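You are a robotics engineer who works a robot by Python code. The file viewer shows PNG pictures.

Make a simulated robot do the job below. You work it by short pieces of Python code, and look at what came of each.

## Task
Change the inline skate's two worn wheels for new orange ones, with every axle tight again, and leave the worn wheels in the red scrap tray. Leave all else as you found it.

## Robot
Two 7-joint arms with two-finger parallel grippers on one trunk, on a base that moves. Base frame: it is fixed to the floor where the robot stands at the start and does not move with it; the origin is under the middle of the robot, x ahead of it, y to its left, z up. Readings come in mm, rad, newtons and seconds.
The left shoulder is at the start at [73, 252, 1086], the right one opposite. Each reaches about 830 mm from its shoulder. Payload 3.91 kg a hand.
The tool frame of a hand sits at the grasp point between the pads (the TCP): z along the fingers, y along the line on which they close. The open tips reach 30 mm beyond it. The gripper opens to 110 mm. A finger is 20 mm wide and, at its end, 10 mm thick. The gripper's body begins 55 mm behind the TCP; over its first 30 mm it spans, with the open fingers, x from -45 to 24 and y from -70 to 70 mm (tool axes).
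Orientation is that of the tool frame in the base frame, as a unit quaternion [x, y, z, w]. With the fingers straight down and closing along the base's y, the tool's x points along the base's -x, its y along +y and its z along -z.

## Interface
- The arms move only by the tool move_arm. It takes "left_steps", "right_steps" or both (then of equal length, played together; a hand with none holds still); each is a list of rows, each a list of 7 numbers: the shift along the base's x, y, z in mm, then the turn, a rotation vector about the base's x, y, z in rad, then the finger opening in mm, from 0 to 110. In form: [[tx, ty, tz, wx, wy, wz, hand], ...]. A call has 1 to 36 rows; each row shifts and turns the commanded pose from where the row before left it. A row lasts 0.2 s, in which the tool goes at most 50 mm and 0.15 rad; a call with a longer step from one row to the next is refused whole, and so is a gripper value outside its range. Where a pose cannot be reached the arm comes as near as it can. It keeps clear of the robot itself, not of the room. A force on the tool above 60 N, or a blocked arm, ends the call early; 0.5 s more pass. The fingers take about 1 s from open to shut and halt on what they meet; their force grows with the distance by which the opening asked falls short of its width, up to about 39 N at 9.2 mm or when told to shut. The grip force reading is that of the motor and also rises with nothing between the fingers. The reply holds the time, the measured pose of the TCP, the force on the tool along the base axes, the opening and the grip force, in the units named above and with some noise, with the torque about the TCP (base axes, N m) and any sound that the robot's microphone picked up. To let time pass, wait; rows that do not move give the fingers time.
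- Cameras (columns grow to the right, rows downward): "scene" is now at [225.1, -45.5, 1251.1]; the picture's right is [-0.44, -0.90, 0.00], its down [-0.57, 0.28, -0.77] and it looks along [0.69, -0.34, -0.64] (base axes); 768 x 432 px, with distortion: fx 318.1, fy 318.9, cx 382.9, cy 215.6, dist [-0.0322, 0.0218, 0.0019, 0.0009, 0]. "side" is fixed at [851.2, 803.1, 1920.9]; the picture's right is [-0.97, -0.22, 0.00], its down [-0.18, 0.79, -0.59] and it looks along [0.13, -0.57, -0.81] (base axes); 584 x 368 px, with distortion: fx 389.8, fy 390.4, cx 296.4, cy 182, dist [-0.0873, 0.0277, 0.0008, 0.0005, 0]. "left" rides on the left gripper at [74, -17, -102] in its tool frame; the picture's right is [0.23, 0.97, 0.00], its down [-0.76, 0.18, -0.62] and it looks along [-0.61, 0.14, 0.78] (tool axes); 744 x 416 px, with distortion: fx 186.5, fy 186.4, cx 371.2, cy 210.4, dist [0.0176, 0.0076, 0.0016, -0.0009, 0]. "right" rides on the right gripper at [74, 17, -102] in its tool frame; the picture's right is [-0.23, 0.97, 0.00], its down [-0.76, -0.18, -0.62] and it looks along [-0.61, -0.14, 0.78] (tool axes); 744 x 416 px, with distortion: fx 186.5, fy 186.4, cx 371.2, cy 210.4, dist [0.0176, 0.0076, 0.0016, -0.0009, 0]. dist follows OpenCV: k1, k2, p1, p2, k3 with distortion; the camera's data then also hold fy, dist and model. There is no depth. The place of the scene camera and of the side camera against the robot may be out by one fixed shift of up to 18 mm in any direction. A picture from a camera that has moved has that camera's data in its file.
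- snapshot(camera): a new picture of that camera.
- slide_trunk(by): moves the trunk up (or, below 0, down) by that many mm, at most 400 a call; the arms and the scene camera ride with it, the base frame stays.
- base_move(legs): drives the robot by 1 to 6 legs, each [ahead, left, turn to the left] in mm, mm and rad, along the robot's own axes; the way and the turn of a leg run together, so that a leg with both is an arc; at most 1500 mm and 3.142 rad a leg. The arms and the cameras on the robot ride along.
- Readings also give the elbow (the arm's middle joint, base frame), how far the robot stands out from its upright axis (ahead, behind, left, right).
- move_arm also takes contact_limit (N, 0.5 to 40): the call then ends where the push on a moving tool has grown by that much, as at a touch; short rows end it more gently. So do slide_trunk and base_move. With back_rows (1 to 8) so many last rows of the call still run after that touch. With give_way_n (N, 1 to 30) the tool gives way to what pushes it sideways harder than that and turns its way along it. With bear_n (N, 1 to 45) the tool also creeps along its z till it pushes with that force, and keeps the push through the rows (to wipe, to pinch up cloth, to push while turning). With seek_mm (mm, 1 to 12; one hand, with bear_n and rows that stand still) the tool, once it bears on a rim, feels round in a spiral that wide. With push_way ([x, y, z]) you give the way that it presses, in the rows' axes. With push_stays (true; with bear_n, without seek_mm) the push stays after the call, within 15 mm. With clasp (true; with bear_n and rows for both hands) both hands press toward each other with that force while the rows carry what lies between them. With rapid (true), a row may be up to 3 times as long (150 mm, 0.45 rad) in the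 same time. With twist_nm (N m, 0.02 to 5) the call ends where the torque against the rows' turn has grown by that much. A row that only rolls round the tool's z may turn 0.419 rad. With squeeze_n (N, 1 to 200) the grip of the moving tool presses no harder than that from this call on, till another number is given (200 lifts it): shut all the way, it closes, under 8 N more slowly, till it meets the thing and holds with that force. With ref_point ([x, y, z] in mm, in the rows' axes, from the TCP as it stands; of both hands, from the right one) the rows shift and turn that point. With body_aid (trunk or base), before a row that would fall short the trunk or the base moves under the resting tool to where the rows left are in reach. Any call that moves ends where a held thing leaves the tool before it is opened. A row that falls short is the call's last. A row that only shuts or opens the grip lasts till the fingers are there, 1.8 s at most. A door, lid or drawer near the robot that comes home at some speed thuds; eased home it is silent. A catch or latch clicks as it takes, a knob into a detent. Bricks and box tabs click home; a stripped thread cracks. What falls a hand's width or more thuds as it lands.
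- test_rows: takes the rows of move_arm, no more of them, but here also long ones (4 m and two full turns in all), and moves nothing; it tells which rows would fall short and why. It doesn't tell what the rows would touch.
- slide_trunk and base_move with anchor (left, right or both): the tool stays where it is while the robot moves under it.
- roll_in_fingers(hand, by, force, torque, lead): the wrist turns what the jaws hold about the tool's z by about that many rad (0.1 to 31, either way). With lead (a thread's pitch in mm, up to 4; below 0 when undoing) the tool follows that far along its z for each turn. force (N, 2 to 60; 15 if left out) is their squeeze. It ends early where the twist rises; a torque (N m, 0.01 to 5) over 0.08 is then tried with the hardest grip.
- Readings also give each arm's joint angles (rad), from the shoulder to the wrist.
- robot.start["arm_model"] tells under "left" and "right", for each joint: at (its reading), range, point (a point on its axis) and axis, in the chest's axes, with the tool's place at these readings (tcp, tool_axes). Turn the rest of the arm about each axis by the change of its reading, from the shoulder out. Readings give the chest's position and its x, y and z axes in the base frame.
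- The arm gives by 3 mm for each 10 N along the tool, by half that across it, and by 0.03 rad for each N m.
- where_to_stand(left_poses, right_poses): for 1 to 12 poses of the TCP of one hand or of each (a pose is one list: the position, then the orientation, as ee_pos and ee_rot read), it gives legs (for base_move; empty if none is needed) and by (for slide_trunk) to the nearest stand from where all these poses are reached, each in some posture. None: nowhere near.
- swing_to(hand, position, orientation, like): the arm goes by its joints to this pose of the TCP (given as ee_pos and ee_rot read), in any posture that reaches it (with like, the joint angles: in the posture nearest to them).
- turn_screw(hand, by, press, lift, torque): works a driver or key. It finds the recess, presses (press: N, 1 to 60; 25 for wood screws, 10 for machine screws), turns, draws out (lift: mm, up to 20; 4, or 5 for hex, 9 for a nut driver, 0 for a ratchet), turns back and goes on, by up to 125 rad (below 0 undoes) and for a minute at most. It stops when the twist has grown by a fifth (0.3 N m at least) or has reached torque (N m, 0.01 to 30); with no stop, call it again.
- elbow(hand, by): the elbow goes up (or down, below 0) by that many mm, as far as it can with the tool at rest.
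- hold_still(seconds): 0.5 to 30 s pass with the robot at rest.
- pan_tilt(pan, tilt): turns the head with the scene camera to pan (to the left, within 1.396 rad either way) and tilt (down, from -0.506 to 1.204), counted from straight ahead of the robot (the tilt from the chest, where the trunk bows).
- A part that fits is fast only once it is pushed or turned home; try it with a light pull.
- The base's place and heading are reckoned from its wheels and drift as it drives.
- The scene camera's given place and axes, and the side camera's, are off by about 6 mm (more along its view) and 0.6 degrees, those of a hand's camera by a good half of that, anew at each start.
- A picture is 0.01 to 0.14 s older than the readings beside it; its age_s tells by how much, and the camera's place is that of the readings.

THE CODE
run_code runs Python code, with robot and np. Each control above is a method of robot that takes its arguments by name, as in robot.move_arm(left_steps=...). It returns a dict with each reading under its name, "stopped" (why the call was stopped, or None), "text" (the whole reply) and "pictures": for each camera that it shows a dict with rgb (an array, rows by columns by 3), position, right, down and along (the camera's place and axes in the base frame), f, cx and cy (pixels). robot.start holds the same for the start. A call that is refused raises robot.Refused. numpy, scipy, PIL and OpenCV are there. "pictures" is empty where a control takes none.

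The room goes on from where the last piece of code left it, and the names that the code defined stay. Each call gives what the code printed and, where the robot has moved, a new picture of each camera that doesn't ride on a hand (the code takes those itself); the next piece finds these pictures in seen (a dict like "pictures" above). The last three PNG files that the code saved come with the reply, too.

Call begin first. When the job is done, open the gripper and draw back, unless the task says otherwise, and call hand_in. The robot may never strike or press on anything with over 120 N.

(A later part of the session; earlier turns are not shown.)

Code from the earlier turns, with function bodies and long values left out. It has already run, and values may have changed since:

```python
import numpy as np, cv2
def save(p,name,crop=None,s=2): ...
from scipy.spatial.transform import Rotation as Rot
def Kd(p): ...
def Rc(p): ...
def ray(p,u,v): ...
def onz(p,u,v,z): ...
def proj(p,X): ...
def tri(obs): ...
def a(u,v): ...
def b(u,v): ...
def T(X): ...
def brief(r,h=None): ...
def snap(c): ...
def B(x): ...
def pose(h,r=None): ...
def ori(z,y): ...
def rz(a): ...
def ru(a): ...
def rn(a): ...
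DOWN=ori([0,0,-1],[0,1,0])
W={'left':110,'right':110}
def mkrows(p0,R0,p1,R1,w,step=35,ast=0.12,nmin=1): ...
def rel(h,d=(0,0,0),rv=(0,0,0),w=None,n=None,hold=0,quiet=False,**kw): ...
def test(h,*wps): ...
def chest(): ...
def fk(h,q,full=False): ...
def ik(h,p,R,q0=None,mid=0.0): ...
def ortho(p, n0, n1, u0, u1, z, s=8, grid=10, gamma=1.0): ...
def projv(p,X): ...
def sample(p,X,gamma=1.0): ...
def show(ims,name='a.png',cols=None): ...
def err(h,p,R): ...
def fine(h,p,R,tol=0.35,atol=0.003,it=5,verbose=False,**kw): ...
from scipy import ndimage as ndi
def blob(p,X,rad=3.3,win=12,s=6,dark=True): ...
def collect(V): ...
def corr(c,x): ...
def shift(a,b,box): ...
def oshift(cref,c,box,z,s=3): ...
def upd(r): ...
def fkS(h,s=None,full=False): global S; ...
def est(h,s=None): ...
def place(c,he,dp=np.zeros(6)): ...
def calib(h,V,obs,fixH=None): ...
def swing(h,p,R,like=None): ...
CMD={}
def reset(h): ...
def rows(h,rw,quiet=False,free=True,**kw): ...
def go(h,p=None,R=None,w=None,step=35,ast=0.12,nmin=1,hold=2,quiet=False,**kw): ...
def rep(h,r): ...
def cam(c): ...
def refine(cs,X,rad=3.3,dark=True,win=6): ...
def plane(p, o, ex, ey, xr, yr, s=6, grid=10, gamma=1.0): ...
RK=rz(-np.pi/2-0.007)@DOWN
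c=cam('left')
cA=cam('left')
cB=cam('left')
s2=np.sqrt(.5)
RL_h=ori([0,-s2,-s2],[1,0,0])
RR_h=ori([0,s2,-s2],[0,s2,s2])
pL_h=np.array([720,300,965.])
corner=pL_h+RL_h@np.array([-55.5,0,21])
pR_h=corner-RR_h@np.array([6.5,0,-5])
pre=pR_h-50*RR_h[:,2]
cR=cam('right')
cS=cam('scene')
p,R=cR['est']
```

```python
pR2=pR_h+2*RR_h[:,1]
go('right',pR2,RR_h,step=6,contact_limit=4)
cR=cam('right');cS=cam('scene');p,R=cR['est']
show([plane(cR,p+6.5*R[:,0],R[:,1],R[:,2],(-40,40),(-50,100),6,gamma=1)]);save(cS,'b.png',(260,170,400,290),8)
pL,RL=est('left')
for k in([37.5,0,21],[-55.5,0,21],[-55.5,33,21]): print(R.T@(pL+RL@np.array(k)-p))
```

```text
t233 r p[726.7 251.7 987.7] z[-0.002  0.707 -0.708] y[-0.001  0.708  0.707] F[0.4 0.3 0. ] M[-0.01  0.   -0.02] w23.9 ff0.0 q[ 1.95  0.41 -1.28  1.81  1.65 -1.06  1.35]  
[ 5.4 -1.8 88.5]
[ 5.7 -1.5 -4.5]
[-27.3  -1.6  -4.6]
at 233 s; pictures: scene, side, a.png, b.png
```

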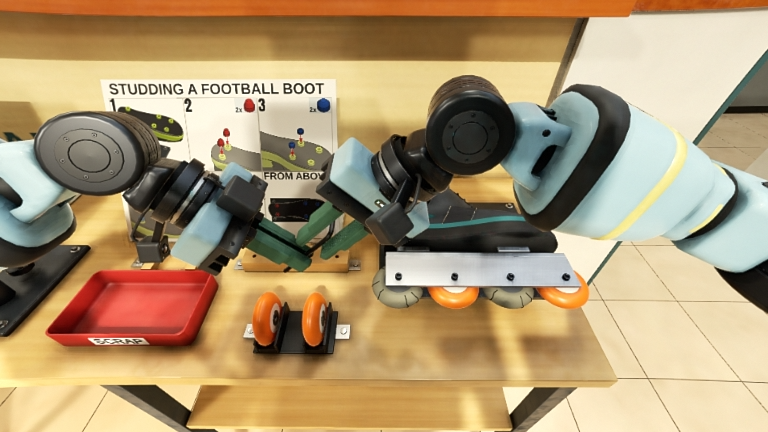

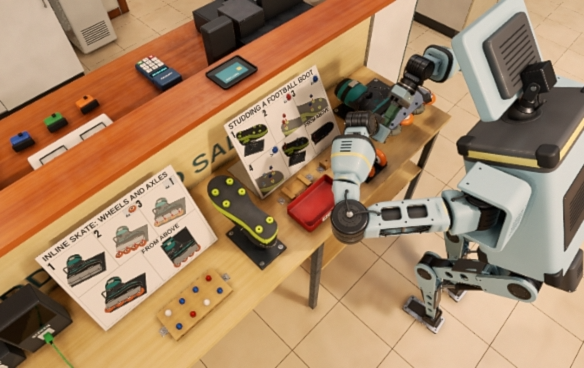

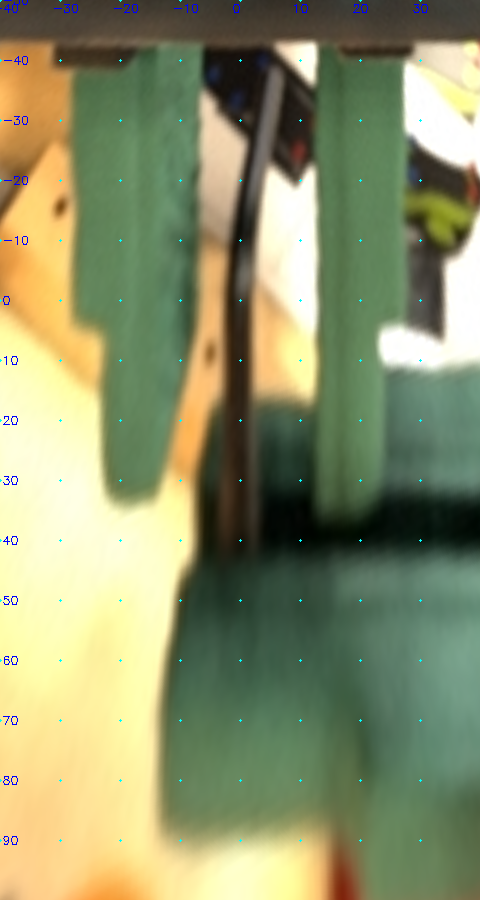

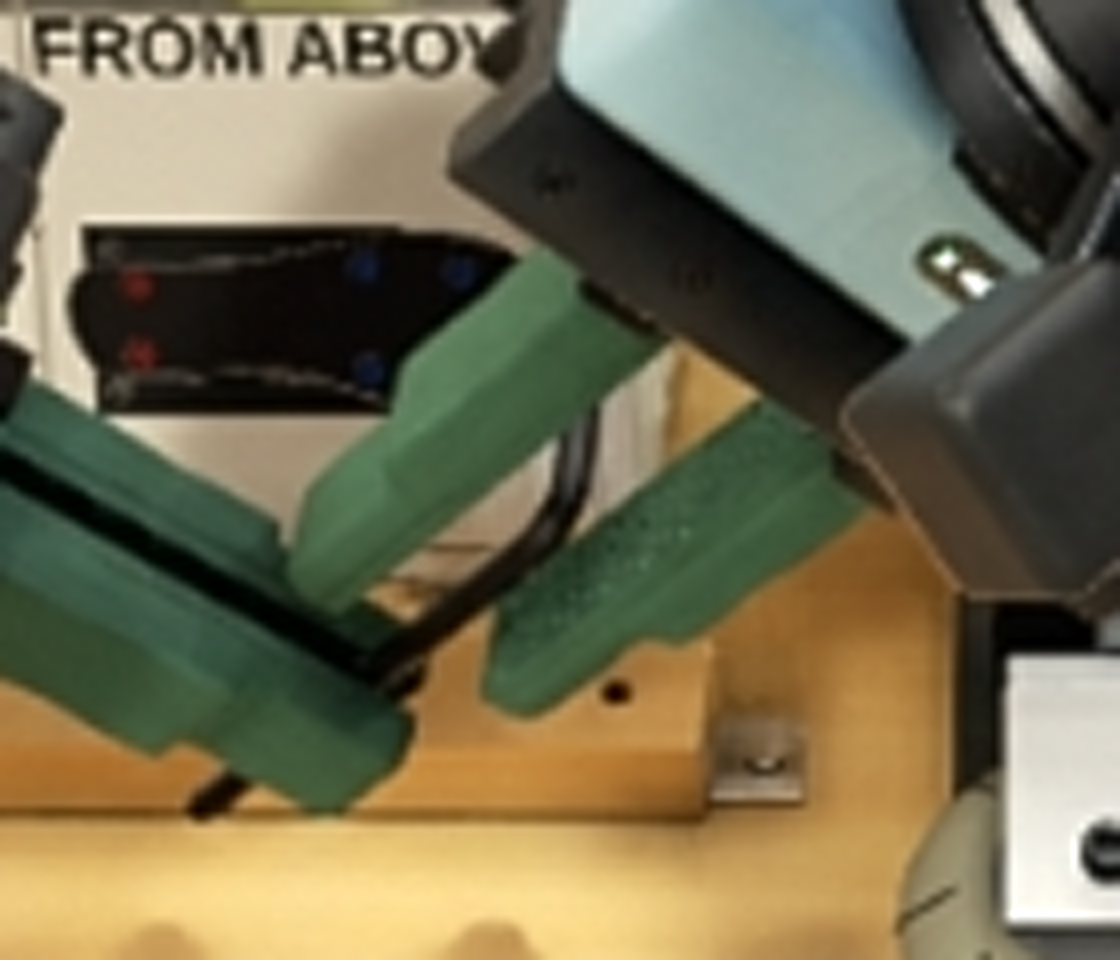

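```python
r=rel('right',w=0,hold=4);rep('left',r)
HAND=dict(L=est('left'),R=est('right'),Lc=CMD['left'][:2],Rc=CMD['right'][:2])
if 2<r['right_width']<7:
    r=rel('left',w=24,hold=3);rep('right',r)
    go('left',pL_h-60*RL_h[:,2],RL_h,step=15)
    cR=cam('right');cS=cam('scene');cL=cam('left');p,R=cR['est']
    show([plane(cR,p+6.5*R[:,0],R[:,1],R[:,2],(-40,40),(-50,110),6,gamma=1),plane(cL,p,R[:,0],R[:,2],(-40,40),(-50,110),6,gamma=.7)]);save(cS,'b.png',(260,170,400,290),8)
```

```text
t235 r p[726.6 251.5 987.6] z[-0.002  0.705 -0.709] y[0.001 0.709 0.705] F[ 0.6 -0.8 -0.2] M[-0.06 -0.04 -0.02] w4.1 ff39.0 q[ 1.95  0.41 -1.28  1.81  1.65 -1.06  1.35]  
t235 l p[721.2 302.  965.9] z[-0.001 -0.71  -0.704] y[ 1.    -0.001 -0.   ] F[0.1 1.5 0.7] M[ 0.01 -0.03  0.03] w4.3 ff38.9 q[ 1.88  0.91 -1.25  2.    1.91 -1.07 -0.58]  
t236 l p[721.2 302.  965.9] z[-0.001 -0.71  -0.704] y[ 1.    -0.001 -0.   ] F[-0.5  0.5 -0.1] M[ 0.02 -0.01 -0.03] w24.6 ff0.1 q[ 1.88  0.91 -1.25  2.    1.91 -1.07 -0.58]  
t236 r p[726.1 251.7 987.6] z[-0.003  0.706 -0.708] y[-0.002  0.708  0.706] F[ 0.3 -0.1 -0.7] M[0.   0.   0.04] w4.1 ff38.5 q[ 1.95  0.41 -1.28  1.81  1.65 -1.06  1.35]  
t238 l p[ 721.   342.8 1008.1] z[ 0.001 -0.71  -0.704] y[ 1.    -0.001  0.002] F[-0.4  0.5  0.5] M[ 0.03 -0.01 -0.02] w24.6 ff0.0 q[ 1.92  0.99 -1.16  1.98  2.03 -1.19 -0.64]
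at 238 s; pictures: scene, side, a.png, b.png
```

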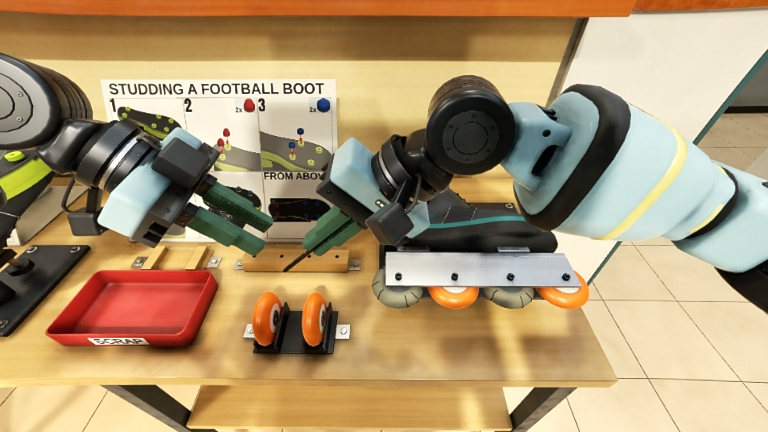

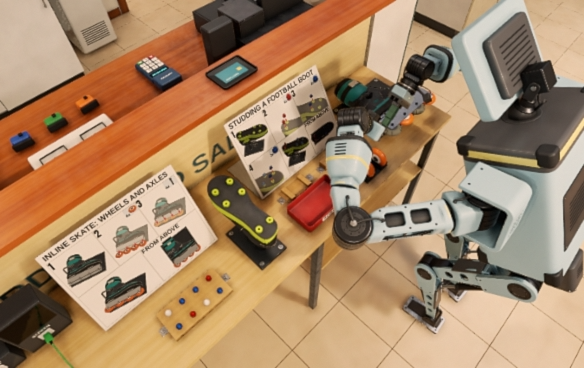

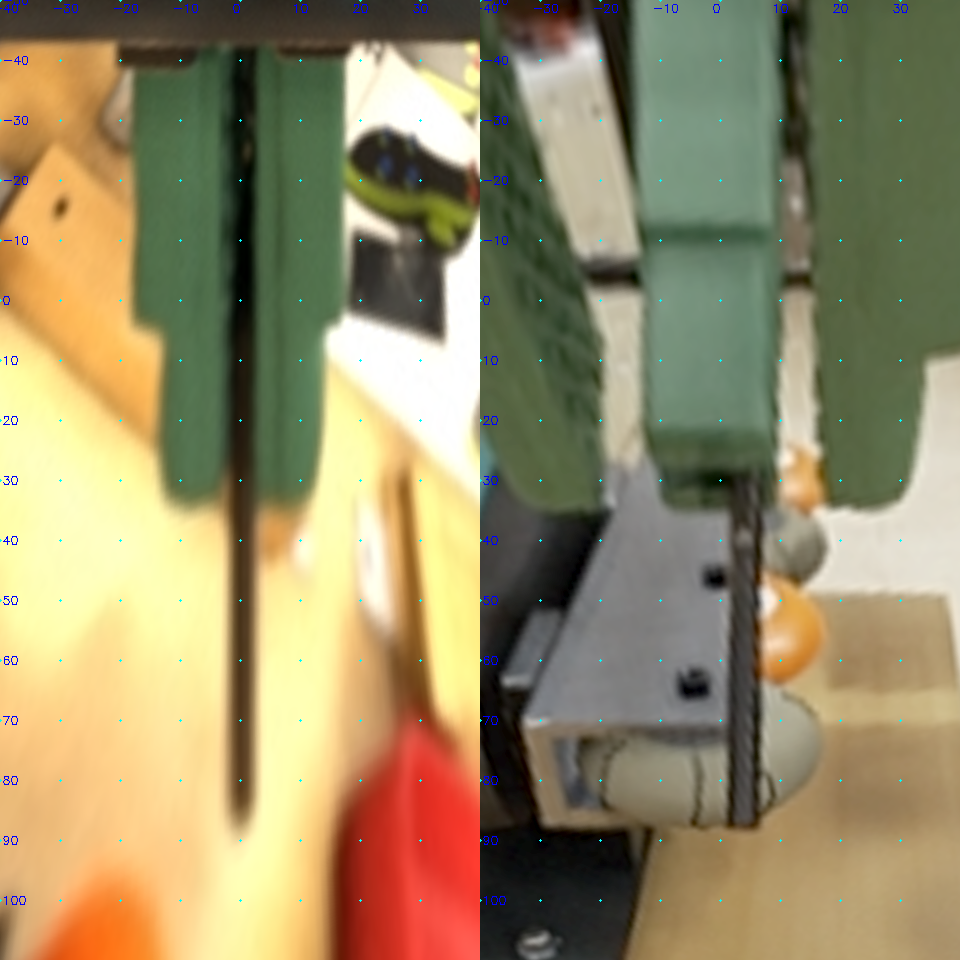

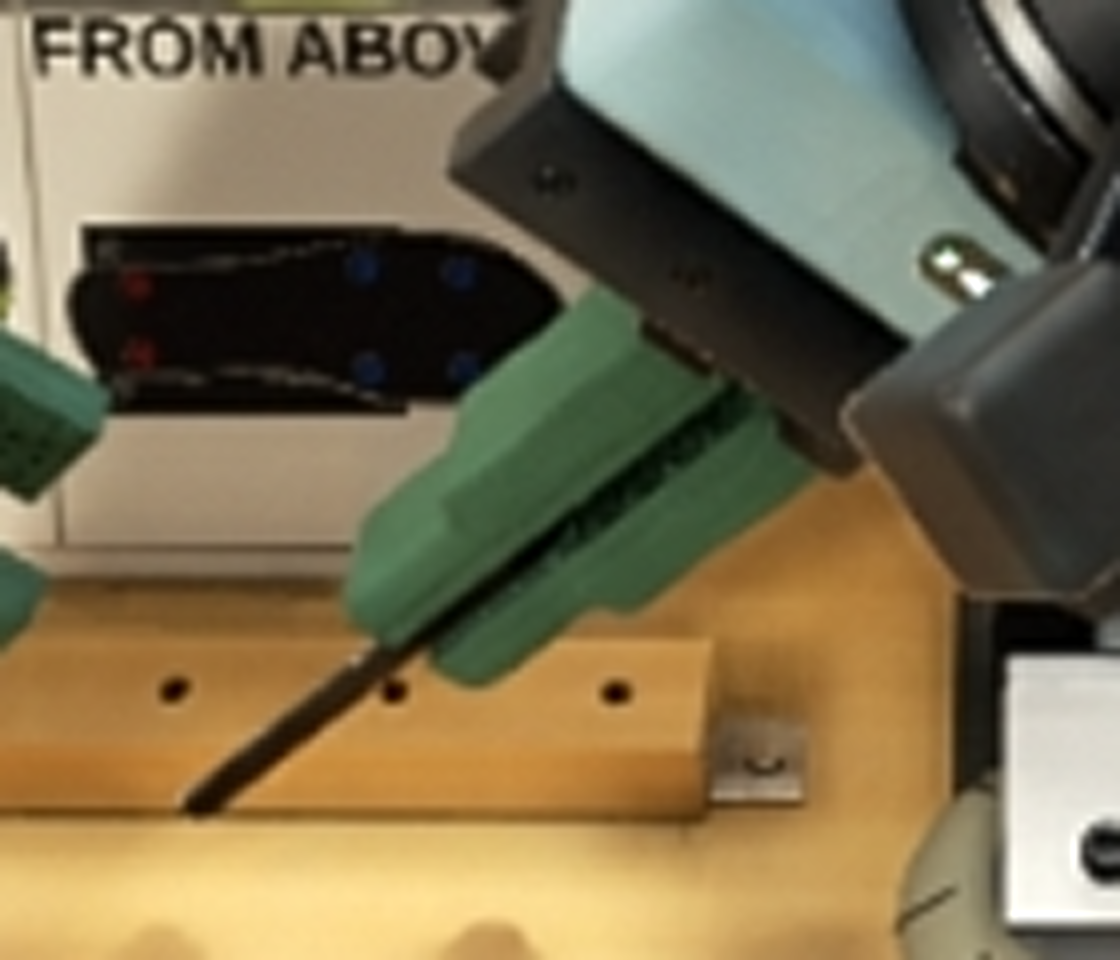

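```python
TIP=np.array([5.5,0,88.])
go('right',[700,100,1050],rn(0.4)@DOWN,quiet=True);go('right',[680,-150,1060],DOWN)
go('left',[720,330,990],rz(-0.8)@DOWN,w=70,quiet=True)
V1=[]
for p,R in [([750,168,925],DOWN),([746,168,925],rz(-1.3)@DOWN),([746,168,925],rz(1.2)@DOWN),([800,150,960],ru(0.0)@DOWN),([725,168,905],ru(-0.6)@DOWN)]:
    r=go('left',p,R,hold=5,quiet=True)
    if r['stopped']: break
    V1.append(cam('left'))
show([ortho(c,725,770,140,200,881,10,gamma=.5) for c in V1],cols=3)
c=V1[-1];show([plane(c,[746,168,880],[0,-1,0],[0,0,-1],(-50,110),(-20,50),10,gamma=.6)],'b.png')
```

```text
t242 r p[ 678.  -151.3 1061. ] z[ 0.001  0.    -1.   ] y[0. 1. 0.] F[-0.4 -0.8 -0.7] M[ 0.04 -0.01 -0.01] w4.1 ff39.5 q[ 2.36  1.15 -1.35  1.99  1.86 -1.94  0.9 ]
at 261 s; pictures: scene, side, a.png, b.png
```

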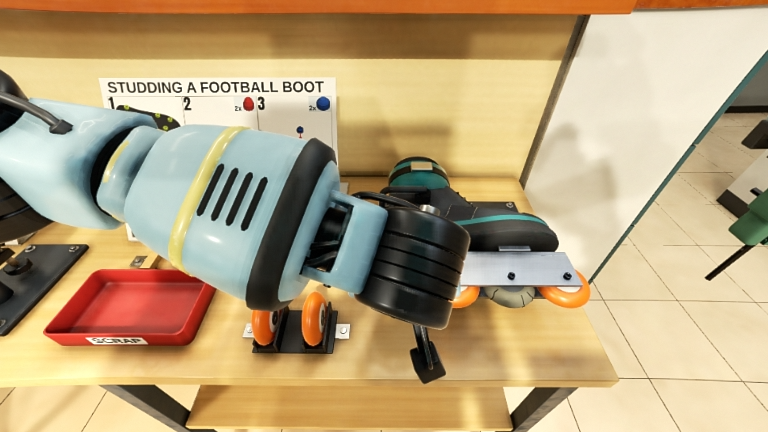

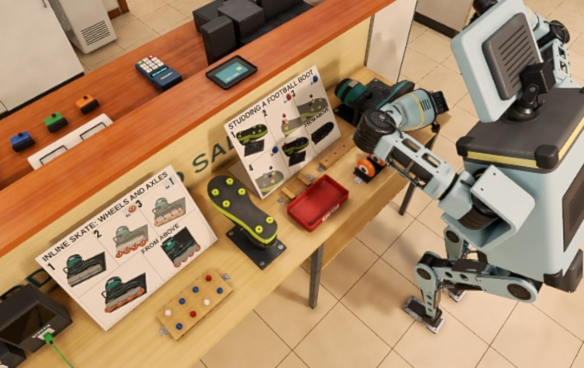

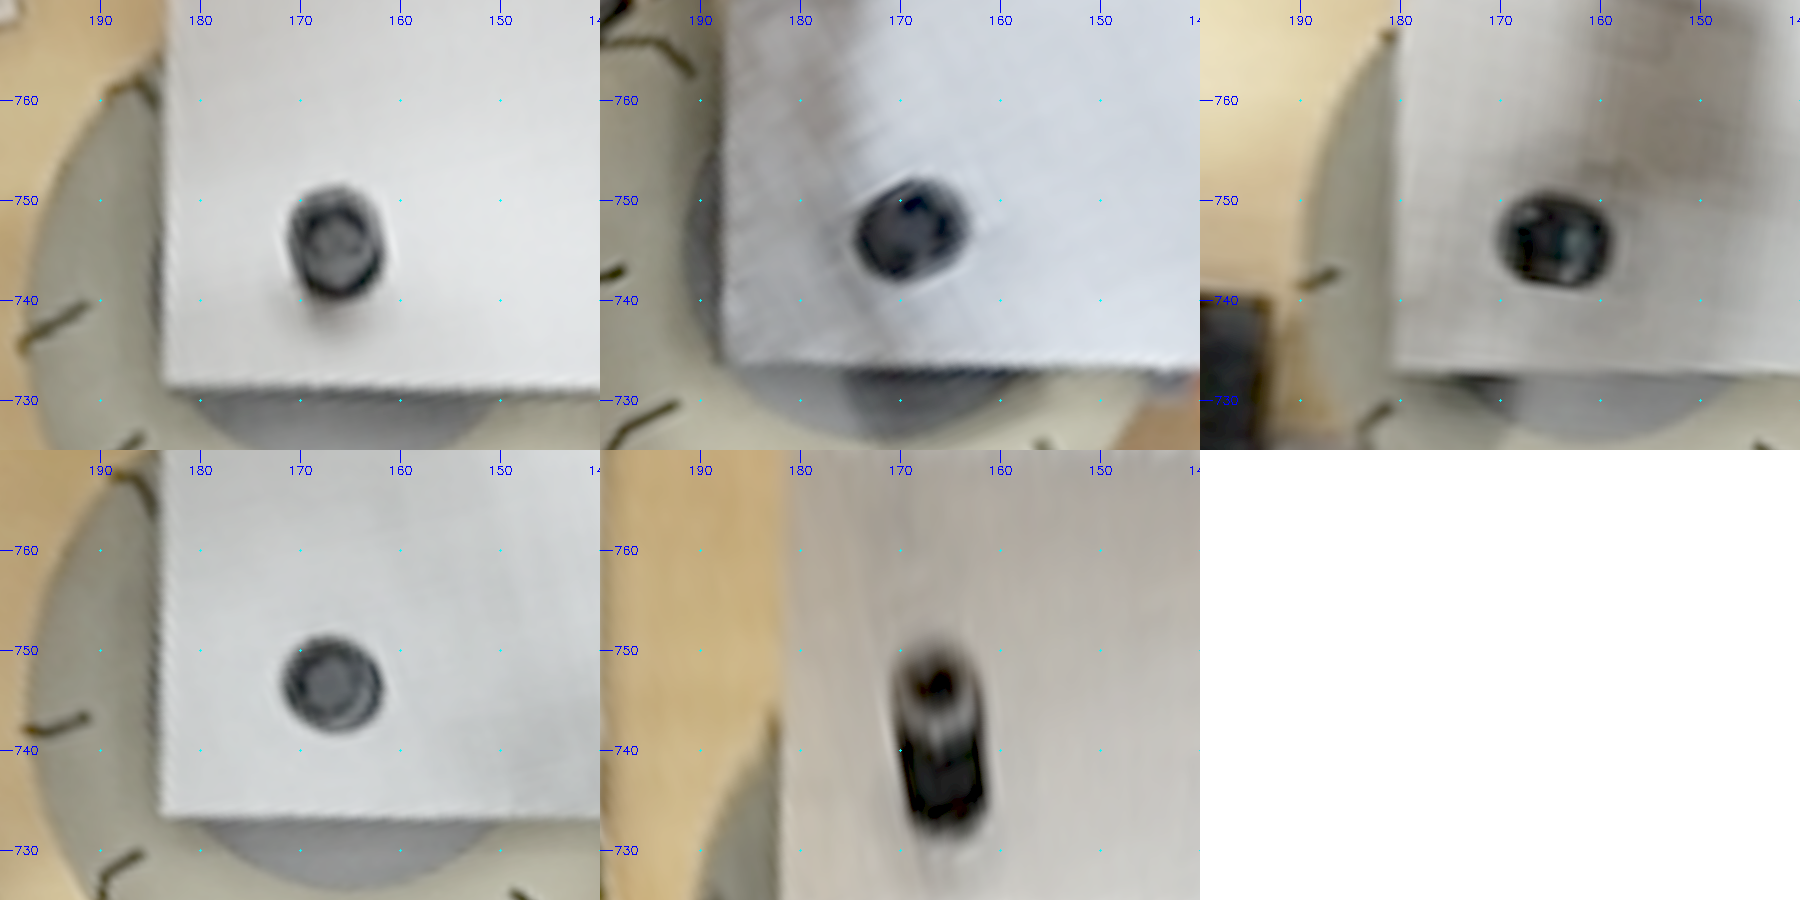

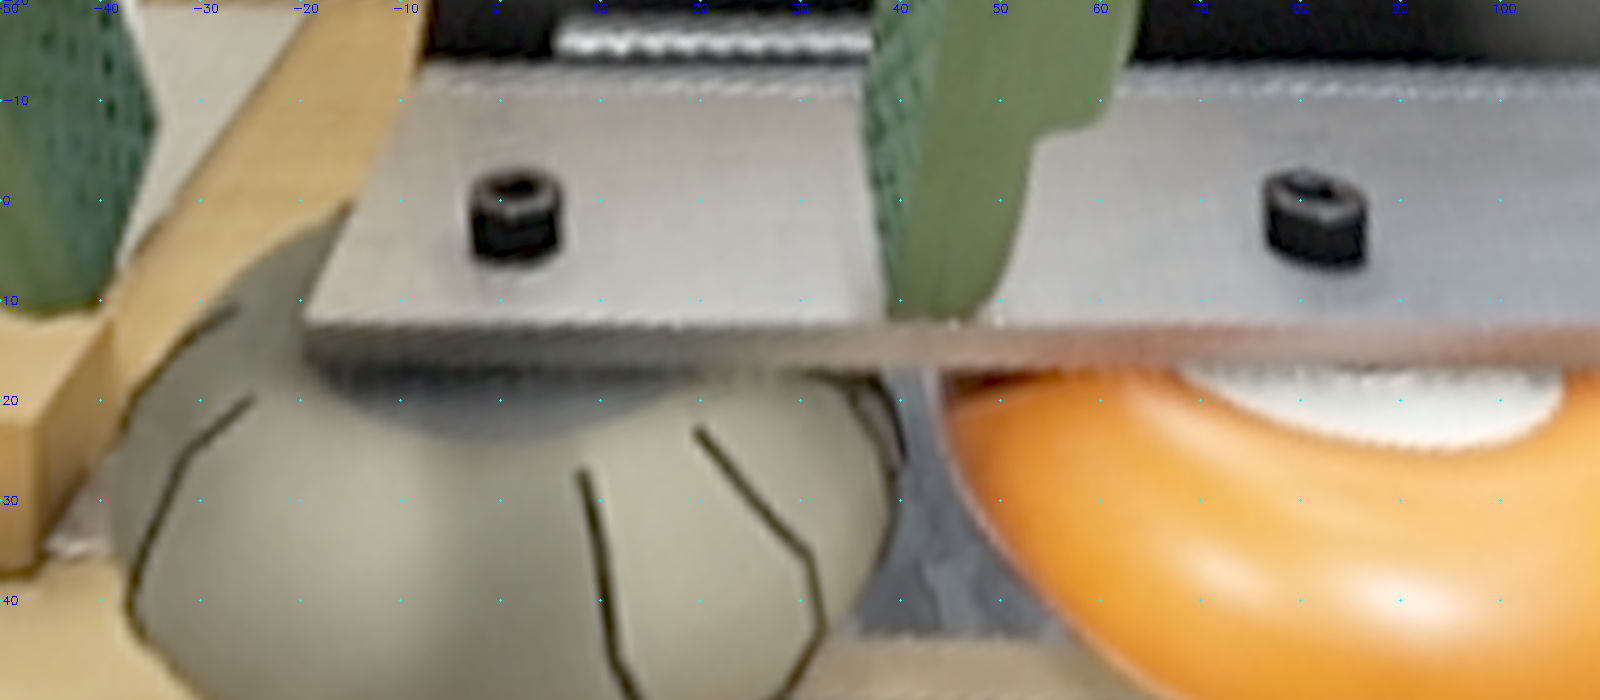

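```python
def head(c,X,win=9,s=8,dbg=False):
    X=np.array(X,float)
    im=ortho(c,X[0]-win,X[0]+win,X[1]-win,X[1]+win,X[2],s,grid=0).astype(np.float32).mean(2)
    bg=np.median(np.r_[im[0],im[-1],im[:,0],im[:,-1]]);fg=np.percentile(im,8)
    m=ndi.binary_fill_holes(im<0.5*(bg+fg)+0.05*(bg-fg));lab,k=ndi.label(m)
    if k==0: return None
    i=np.argmax(ndi.sum(m,lab,range(1,k+1)))+1;cy,cx=ndi.center_of_mass(lab==i)
    return np.array([X[0]+win-(cy+.5)/s,X[1]+win-(cx+.5)/s,X[2]])
for u in(166.3,86.3): print([np.round(head(c,[746.5,u,878.5])[:2],1).tolist() for c in V1[:4]])
AX={1:np.array([746.6,166.3,881.]),2:np.array([746.1,86.3,881.]),3:np.array([745.5,6.3,881.]),4:np.array([745,-73.7,881.])}
def gotip(h,tip,R,off,step=35,ast=0.12,nmin=1,hold=2,quiet=False,w=None,**kw):
    p0,R0,_=CMD[h];t0=p0+R0@off;tip=t0 if tip is None else np.array(tip,float);R=R0 if R is None else R
    if w is not None: W[h]=w
    rv=Rot.from_matrix(R@R0.T).as_rotvec()
    n=max(nmin,int(np.ceil((np.linalg.norm(tip-t0)+np.linalg.norm(np.cross(rv,R0@off)))/step)),int(np.ceil(np.linalg.norm(rv)/ast)))
    rw=[];pp=p0
    for i in range(1,n+1):
        Ri=Rot.from_rotvec(rv*i/n).as_matrix()@R0;pi=t0+(tip-t0)*i/n-Ri@off
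        rw.append([*map(float,B(pi-pp)),*map(float,B(rv/n)),float(W[h])]);pp=pi
    r=rows(h,rw+[[0,0,0,0,0,0,float(W[h])]]*hold,True,**kw)
    if not quiet or r['stopped']: tiprep(h,off,r)
    return r
def tipnow(h,off): p,R=est(h);return p+R@off
def yaw(h): R=est(h)[1];return np.arctan2(-R[1,0],-R[0,0])
def tiprep(h,off,r):
    p,R=est(h);F=T(r[h+'_force']);M=T(r[h+'_moment'])-np.cross(R@off/1000,F)
    known=('t:','left_','right_','trunk travel','robot x','stands out','chest ','head pan','left joints allow','right joints allow')
    ex=[l for l in r['text'].split('\n') if not l.startswith(known)]
    print('t%.0f %s tip%s yaw%.3f z%s F%s Mtip%s w%.1f ff%.0f q7 %.2f %s %s'%(r['t'],h[0],np.round(p+R@off,1),yaw(h),np.array2string(R[:2,2],precision=3),np.round(F,1),np.array2string(M,precision=2),r[h+'_width'],r[h+'_finger_force'],r[h+'_joint angles'][6],r['stopped'] or '',' / '.join(ex)))
RV=ori([0,-0.92,-0.39],[1,0,0]);print(RV[:,0])
go('left',[720,300,980],DOWN,quiet=True)
RV=ori([0,-0.64,-0.77],[1,0,0])
go('left',[735,270,915],RV)
gotip('right',AX[1]+[0,0,70],DOWN,TIP,quiet=True);gotip('right',AX[1]+[0,0,6],DOWN,TIP,step=20,hold=4)
def two(X,s=14,hw=20):
    cR=cam('right');cL=cam('left');ims=[]
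    for c in(cR,cL):
        d=np.array(X)-c['position'];d[2]=0;d/=np.linalg.norm(d);ex=np.cross(d,[0,0,1.])
        print(c['name'],'right axis',np.round(ex,2).tolist())
        ims.append(plane(c,X,ex,[0,0,-1],(-hw,hw),(-35,20),s,grid=5,gamma=.7 if c is cL else 1))
    show(ims);return cR,cL
cR,cL=two(AX[1])
```

```text
[[745.7, 166.8], [746.5, 169.1], [746.3, 165.3], [746.7, 167.2]]
[[745.9, 86.6], [746.6, 88.2], [745.1, 85.6], [746.2, 86.8]]
[ 0.   0.4 -0.9]
t266 l p[735.  269.4 913.7] z[ 0.002 -0.638 -0.77 ] y[1.    0.    0.002] F[ 0.1  0.1 -0.1] M[0.   0.01 0.03] w70.0 ff0.1 q[ 1.95  0.79 -1.41  1.94  1.79 -1.03 -0.52]  
t271 r tip[747.6 166.2 888.1] yaw-0.000 z[0.    0.001] F[ 0.3  0.1 -0.1] Mtip[-0.    0.01  0.01] w4.1 ff39 q7 1.32  
right right axis [-0.23, -0.97, 0.0]
left right axis [-0.99, -0.11, 0.0]
at 271 s; pictures: scene, side, a.png
```

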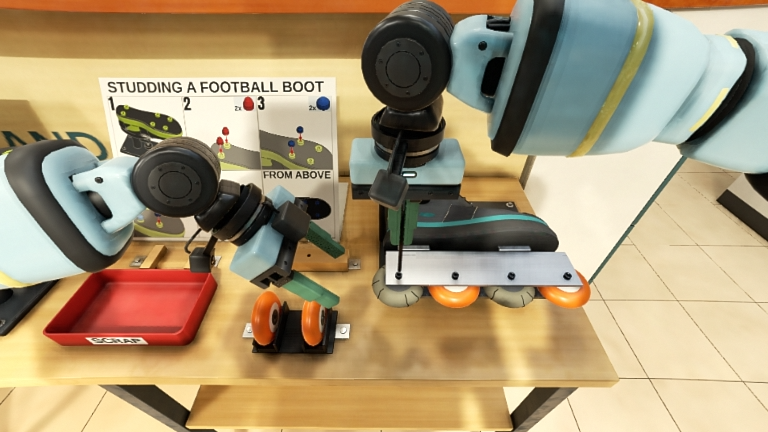

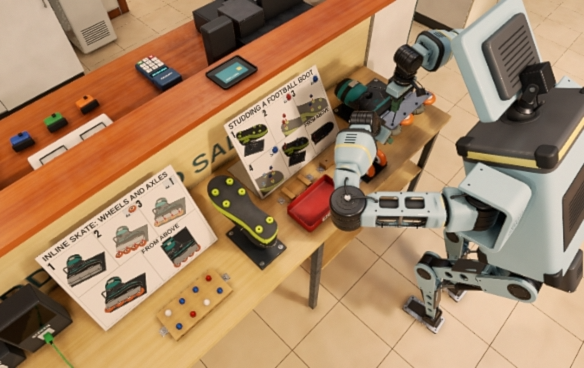

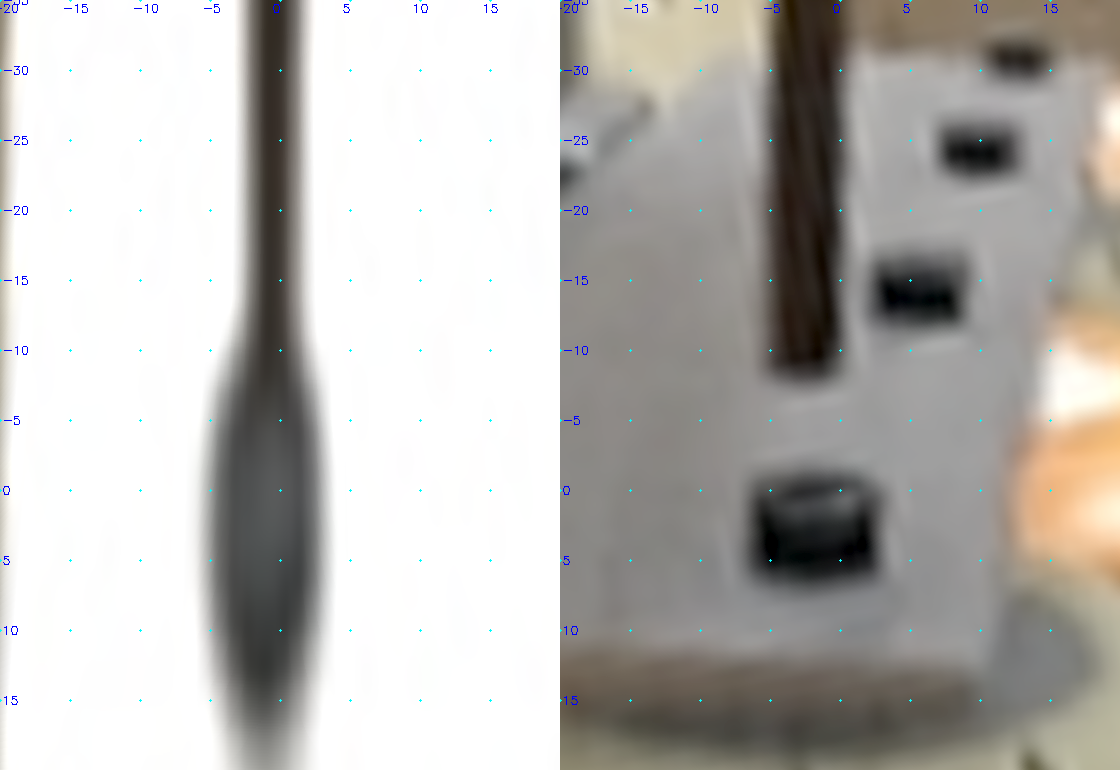

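```python
r=rel('right',[-0.9,0.8,-4],n=2,hold=2,quiet=True)
r=rel('right',[0,0,-10],n=14,contact_limit=3,quiet=True);tiprep('right',TIP,r)
r=upd(robot.hold_still(seconds=0.6));tiprep('right',TIP,r)
cR,cL=two(AX[1])
```

```text
t274 r p[752.2 166.4 967.4] z[ 0. -0. -1.] y[ 0.001  1.    -0.   ] F[ 0.2 -0.3  0.1] M[-0.05 -0.01 -0.03] w4.1 ff39.3 q[ 2.29  0.27 -1.58  1.59  1.74 -1.61  1.32] stopped in row 8 (right hand): the force on the tool changed by as much as was asked; the commanded pose now lies on the row's line, as far along as the tool got stopped in row 8 (right hand): the force on the tool changed by as much as was asked; the commanded pose now lies on the row's line, as far along as the tool got
t274 r tip[746.8 166.4 879.4] yaw-0.001 z[ 0. -0.] F[ 0.2 -0.3  0.1] Mtip[-0.02  0.01 -0.03] w4.1 ff39 q7 1.32 stopped in row 8 (right hand): the force on the tool changed by as much as was asked; the commanded pose now lies on the row's line, as far along as the tool got stopped in row 8 (right hand): the force on the tool changed by as much as was asked; the commanded pose now lies on the row's line, as far along as the tool got
t274 r tip[746.9 166.7 880. ] yaw-0.000 z[ 0.001 -0.004] F[-0.4 -1.1 -0.1] Mtip[-0.04 -0.02  0.01] w4.1 ff39 q7 1.32  
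right right axis [-0.25, -0.97, 0.0]
left right axis [-0.99, -0.11, 0.0]
at 274 s; pictures: scene, side, a.png
```

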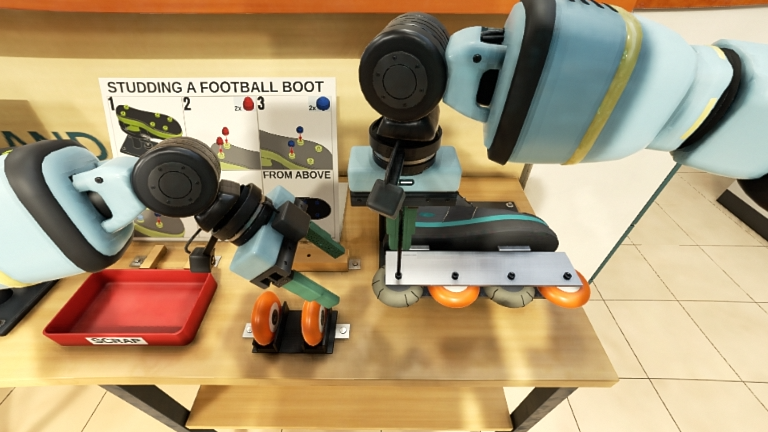

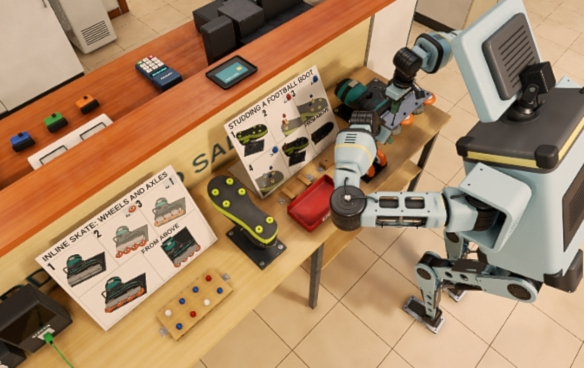

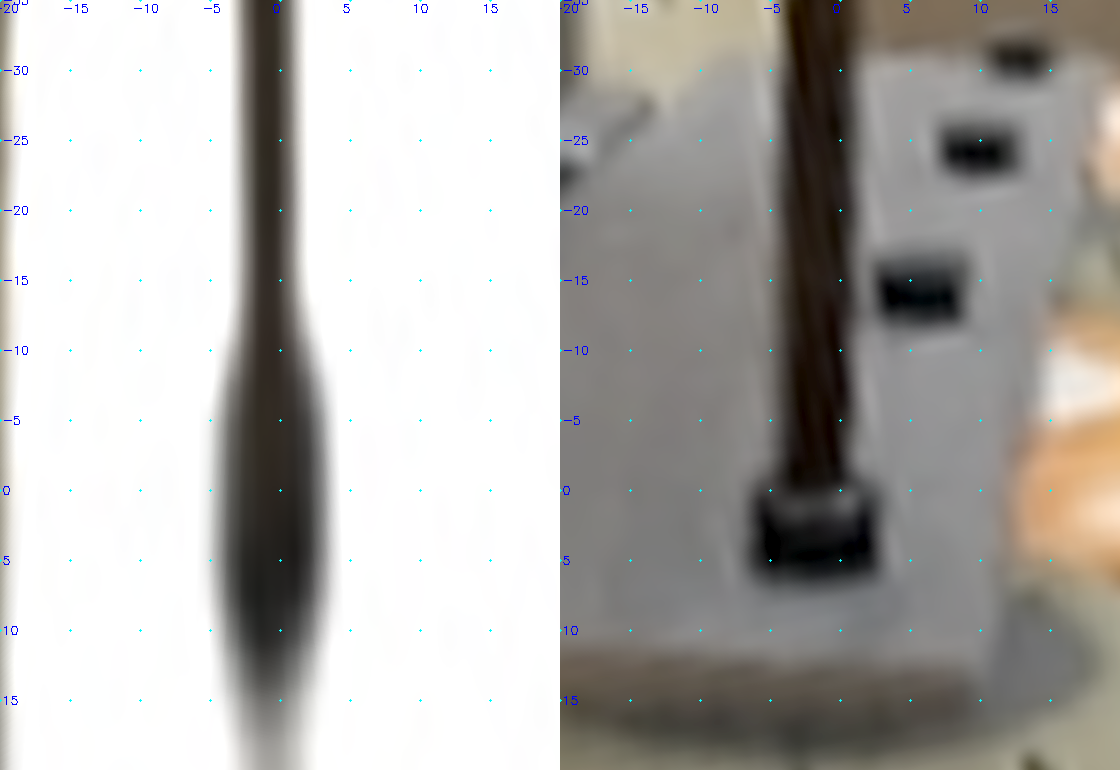

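```python
def rows(h,rw,quiet=False,free=True,**kw):
    for i in range(0,len(rw),36):
        ch=rw[i:i+36]
        r=upd(robot.move_arm(**{h+'_steps':ch},**kw))
        p,R,v=CMD[h];path=[(p,R)]
        for x in ch:
            for k in range(4):
                p=p+T(x[:3])/4;R=Rot.from_rotvec(T(x[3:6])/4).as_matrix()@R;path.append((p,R))
        pe,Re=est(h)
        special=any(k in kw for k in('bear_n','give_way_n','seek_mm','ref_point','back_rows'))
        if r['stopped'] and "row's line" in r['stopped'] and not special:
            cost=[np.sum((pp-pe)**2)+(100*Rot.from_matrix(RR@Re.T).magnitude())**2 for pp,RR in path]
            p,R=path[int(np.argmin(cost))];CMD[h]=[p,R,v+0.2]
        elif r['stopped'] or special or 'short' in r['text']: reset(h)
        else:
            if free and np.linalg.norm(r[h+'_force'])<2.0 and np.linalg.norm(r[h+'_moment'])<0.12:
                if np.linalg.norm(pe-p)>4: v=100
                if any(abs(y)>0.9 for x in ch for y in x[:3]) or v>50:
                    v+=0.02+np.linalg.norm(p-CMD[h][0])/1000;k=v/(v+1);v*=1-k
                    p=p+k*(pe-p);R=Rot.from_rotvec(0.5*k*Rot.from_matrix(Re@R.T).as_rotvec()).as_matrix()@R
            CMD[h]=[p,R,v]
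        if r['stopped']: break
    if not quiet: rep(h,r)
    return r
KNOWN=('t:','left_','right_','trunk travel','robot x','stands out','chest ','head pan','left joints allow','right joints allow')
def extra(r):
    ex=[l for l in r['text'].split('\n') if not l.startswith(KNOWN)]
    t=' / '.join(ex)
    if r['stopped'] and r['stopped'] not in t: t=r['stopped']+' / '+t
    return t.replace("the force on the tool changed by as much as was asked; the commanded pose now lies on the row's line, as far along as the tool got",'TOUCH')
def rep(h,r):
    p,R=est(h,r)
    print('t%.0f %s p%s z%s y%s F%s M%s w%.1f ff%.1f q%s %s'%(r['t'],h[0],np.round(p,1),np.array2string(R[:,2],precision=3),np.array2string(R[:,1],precision=3),np.round(T(r[h+'_force']),1),np.array2string(T(r[h+'_moment']),precision=2),r[h+'_width'],r[h+'_finger_force'],np.array2string(np.array(r[h+'_joint angles']),precision=2),extra(r)))
def FM(h,off,r):
    p,R=est(h);F=T(r[h+'_force']);return F,T(r[h+'_moment'])-np.cross(R@off/1000,F)
def tiprep(h,off,r):
    p,R=est(h);F,M=FM(h,off,r)
    print('t%.0f %s tip%s yaw%.3f z%s F%s Mtip%s w%.1f ff%.0f q7 %.2f %s'%(r['t'],h[0],np.round(p+R@off,1),yaw(h),np.array2string(R[:2,2],precision=3),np.round(F,1),np.array2string(M,precision=2),r[h+'_width'],r[h+'_finger_force'],r[h+'_joint angles'][6],extra(r)))
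def twist(h,off,a,d=(0,0,0),hold=3,quiet=False,ast=0.12,**kw):
    p,R,_=CMD[h]
    return gotip(h,p+R@off+np.array(d,float),rz(a)@R,off,hold=hold,quiet=quiet,ast=ast,free=False,**kw)
r=twist('right',TIP,0,[0,0,-2])
for i in range(12):
    r=twist('right',TIP,0.1)
    F,M=FM('right',TIP,r)
    if abs(M[2])>0.15 or F[2]<1.5: break
```

```text
t275 r tip[747.3 166.7 877.4] yaw-0.001 z[ 0.    -0.003] F[-0.3 -1.   0.9] Mtip[-0.07 -0.06 -0.02] w4.1 ff39 q7 1.33 
t276 r tip[746.8 166.5 877.2] yaw0.098 z[ 0.    -0.005] F[-0.7 -1.5 -2.4] Mtip[-0.1  -0.02  0.  ] w4.1 ff39 q7 1.23
at 276 s; pictures: scene, side
```

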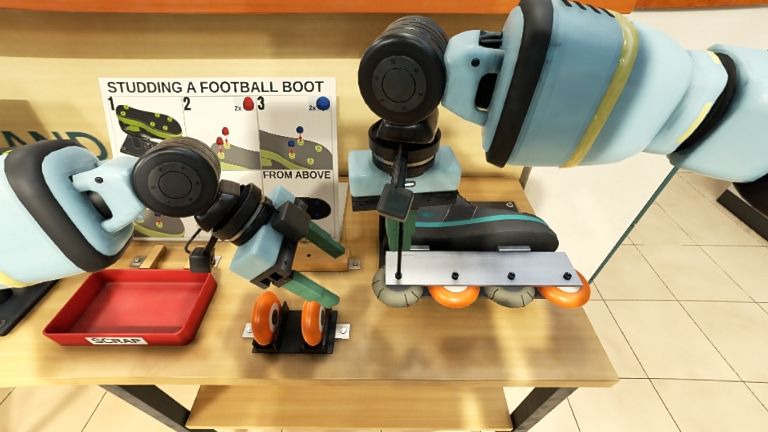

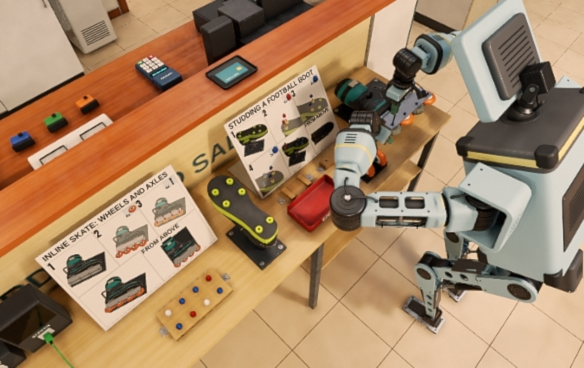

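```python
for i in range(5):
    r=twist('right',TIP,0,[0,0,-1],hold=4);F,M=FM('right',TIP,r)
    if F[2]>5: break
for i in range(14):
    r=twist('right',TIP,0.06,hold=4)
    F,M=FM('right',TIP,r)
    if abs(M[2])>0.75 or r['right_width']>8 or r['stopped']: break
```

```text
t277 r tip[746.8 166.5 877.2] yaw0.098 z[ 0.    -0.005] F[-0.5 -3.5 -1.4] Mtip[ 0.09  0.01 -0.03] w4.1 ff39 q7 1.23 
t278 r tip[747.  167.2 877. ] yaw0.098 z[ 0.002 -0.005] F[-0.5 -3.1  2.3] Mtip[ 0.02 -0.01  0.01] w4.1 ff39 q7 1.23 
t280 r tip[747.3 167.1 877.3] yaw0.097 z[ 0.003 -0.002] F[ 0.  -2.3  4.8] Mtip[ 0.02  0.05 -0.05] w4.1 ff39 q7 1.23 
t281 r tip[747.3 167.1 877.3] yaw0.097 z[ 0.002 -0.005] F[-0.4 -3.8  5.7] Mtip[ 0.1   0.01 -0.02] w4.1 ff39 q7 1.23 
t282 r tip[747.2 166.8 876.7] yaw0.148 z[ 0.002 -0.004] F[-0.1 -2.2  7.1] Mtip[ 0.12  0.01 -0.28] w4.1 ff39 q7 1.18 
t283 r tip[746.9 167.7 876.7] yaw0.206 z[0.001 0.002] F[-1.3 -3.4  4.7] Mtip[ 0.31 -0.02 -0.5 ] w4.8 ff39 q7 1.12 
t284 r tip[746.4 167.2 876.4] yaw0.261 z[0.001 0.003] F[-0.9 -2.9  7.4] Mtip[ 0.25 -0.01 -0.47] w4.8 ff39 q7 1.07 
t285 r tip[746.8 167.1 876.8] yaw0.321 z[0.004 0.005] F[ 0.8 -3.3  6.9] Mtip[ 0.25  0.05 -0.43] w4.8 ff39 q7 1.01 
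t286 r tip[746.5 167.2 876.9] yaw0.386 z[0.002 0.005] F[-0.1 -2.7  5. ] Mtip[ 0.22  0.09 -0.37] w4.8 ff39 q7 0.95 
t287 r tip[747.  167.1 877.2] yaw0.447 z[0.002 0.004] F[-1.2 -2.8  4.5] Mtip[ 0.16 -0.07 -0.3 ] w4.6 ff39 q7 0.89 
t288 r tip[746.9 167.1 876.3] yaw0.511 z[ 0.002 -0.001] F[-0.8 -2.9  7.4] Mtip[ 0.09 -0.04 -0.19] w4.5 ff39 q7 0.82 
t290 r tip[746.6 166.2 876.7] yaw0.573 z[ 0.003 -0.002] F[-0.1 -1.7  4.5] Mtip[ 0.02  0.05 -0.09] w4.4 ff39 q7 0.76 
t291 r tip[746.2 166.4 877.3] yaw0.639 z[ 0.004 -0.005] F[ 0.7 -2.2  6.6] Mtip[ 0.02 -0.08 -0.  ] w4.4 ff39 q7 0.70 
t292 r tip[746.  166.6 876.5] yaw0.697 z[ 0.001 -0.006] F[ 1.  -3.3  4.5] Mtip[ 0.1   0.06 -0.01] w4.4 ff39 q7 0.64 
t293 r tip[746.  167.  877.1] yaw0.758 z[ 0.006 -0.001] F[ 0.  -3.1  4. ] Mtip[ 0.05 -0.11 -0.  ] w4.4 ff39 q7 0.58 
t294 r tip[746.6 166.5 877.2] yaw0.820 z[0.005 0.001] F[ 0.7 -1.9  6. ] Mtip[ 0.06 -0.03 -0.02] w4.4 ff39 q7 0.52 
t295 r tip[746.4 166.8 877.1] yaw0.881 z[ 0.005 -0.004] F[ 1.6 -1.8  5. ] Mtip[-0.01  0.04 -0.04] w4.4 ff39 q7 0.46 
t296 r tip[746.4 166.  876.6] yaw0.942 z[ 0.001 -0.001] F[ 0.  -0.4  5.2] Mtip[-0.01 -0.01 -0.  ] w4.4 ff39 q7 0.40
at 296 s; pictures: scene, side
```

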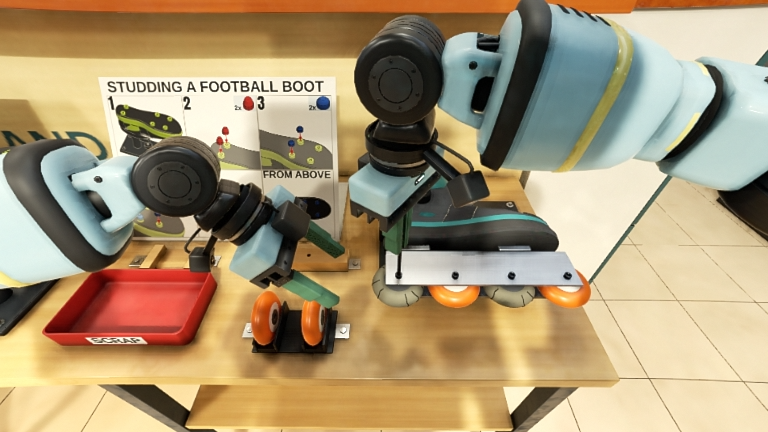

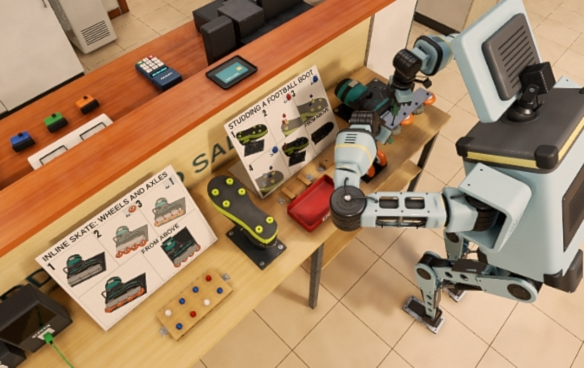

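```python
TURN={1:0.942-0.10,2:0,3:0,4:0}
DATA=[]
def spin(k,total,step=0.35,fz=4.,pitch=0.8,tmax=0.2,verbose=False):
    # turns the seated key by total (+ undoes), easing side forces; returns angle done
    done=0;sg=np.sign(total);r=robot_last[0]
    while abs(done)<abs(total)-1e-6:
        a_=sg*min(step,abs(total)-abs(done))
        F,M=FM('right',TIP,r)
        d=np.r_[np.clip(F[:2]*0.2,-.8,.8)*(np.abs(F[:2])>1.0),np.clip((F[2]-fz)*0.15,-.7,.7)+a_*pitch/(2*np.pi)]
        r=twist('right',TIP,a_,d,hold=2,quiet=True,ast=0.14);done+=a_;TURN[k]+=a_;robot_last[0]=r
        F,M=FM('right',TIP,r);DATA.append((k,TURN[k],est('right'),F,M))
        if verbose: tiprep('right',TIP,r)
        if r['stopped'] or abs(M[2])>tmax or np.linalg.norm(F[:2])>9:
            tiprep('right',TIP,r);break
    return done
robot_last=[r]
spin(1,3.2,verbose=True)
```

```text
t297 r tip[746.9 166.4 876.3] yaw1.288 z[ 0.004 -0.008] F[-0.5 -1.6  5.8] Mtip[-0.02 -0.04  0.01] w4.4 ff39 q7 0.06 
t298 r tip[746.5 166.1 877.4] yaw1.640 z[ 0.006 -0.001] F[-0.7 -1.6  4.8] Mtip[ 0.06 -0.07 -0.02] w4.4 ff39 q7 -0.28 
t299 r tip[746.6 166.  877.3] yaw1.989 z[0.007 0.008] F[ 1.  -0.2  4.2] Mtip[-0.    0.11  0.01] w4.4 ff39 q7 -0.62 
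t301 r tip[746.2 166.5 877.5] yaw2.338 z[0.006 0.004] F[0.4 0.  6.5] Mtip[-0.07  0.07 -0.  ] w4.4 ff38 q7 -0.97 
t302 r tip[746.5 165.9 877.3] yaw2.692 z[-0.     0.001] F[-0.6 -0.6  3.7] Mtip[ 0.05 -0.07  0.  ] w4.4 ff40 q7 -1.32 
t303 r tip[746.2 166.  877.4] yaw3.040 z[0.    0.005] F[-0.1 -1.2  4.3] Mtip[-0.01  0.03 -0.02] w4.4 ff39 q7 -1.67 
t304 r tip[747.4 166.2 876.9] yaw-2.898 z[0.003 0.003] F[ 0.2 -0.8  4.4] Mtip[ 0.01  0.07 -0.02] w4.4 ff39 q7 -2.01 
t305 r tip[746.7 167.  876.7] yaw-2.543 z[0.006 0.006] F[ 1.3 -1.4  4.3] Mtip[ 0.04  0.03 -0.02] w4.4 ff39 q7 -2.37 
t306 r tip[746.5 167.  877.4] yaw-2.196 z[-0.001  0.002] F[ 1.4 -1.3  5. ] Mtip[0.01 0.06 0.01] w4.4 ff39 q7 -2.72 
t307 r tip[747.2 166.3 877.3] yaw-2.143 z[0.003 0.006] F[-0.1  0.5  4.7] Mtip[-0.05 -0.   -0.03] w4.4 ff39 q7 -2.78
at 307 s; pictures: scene, side
```

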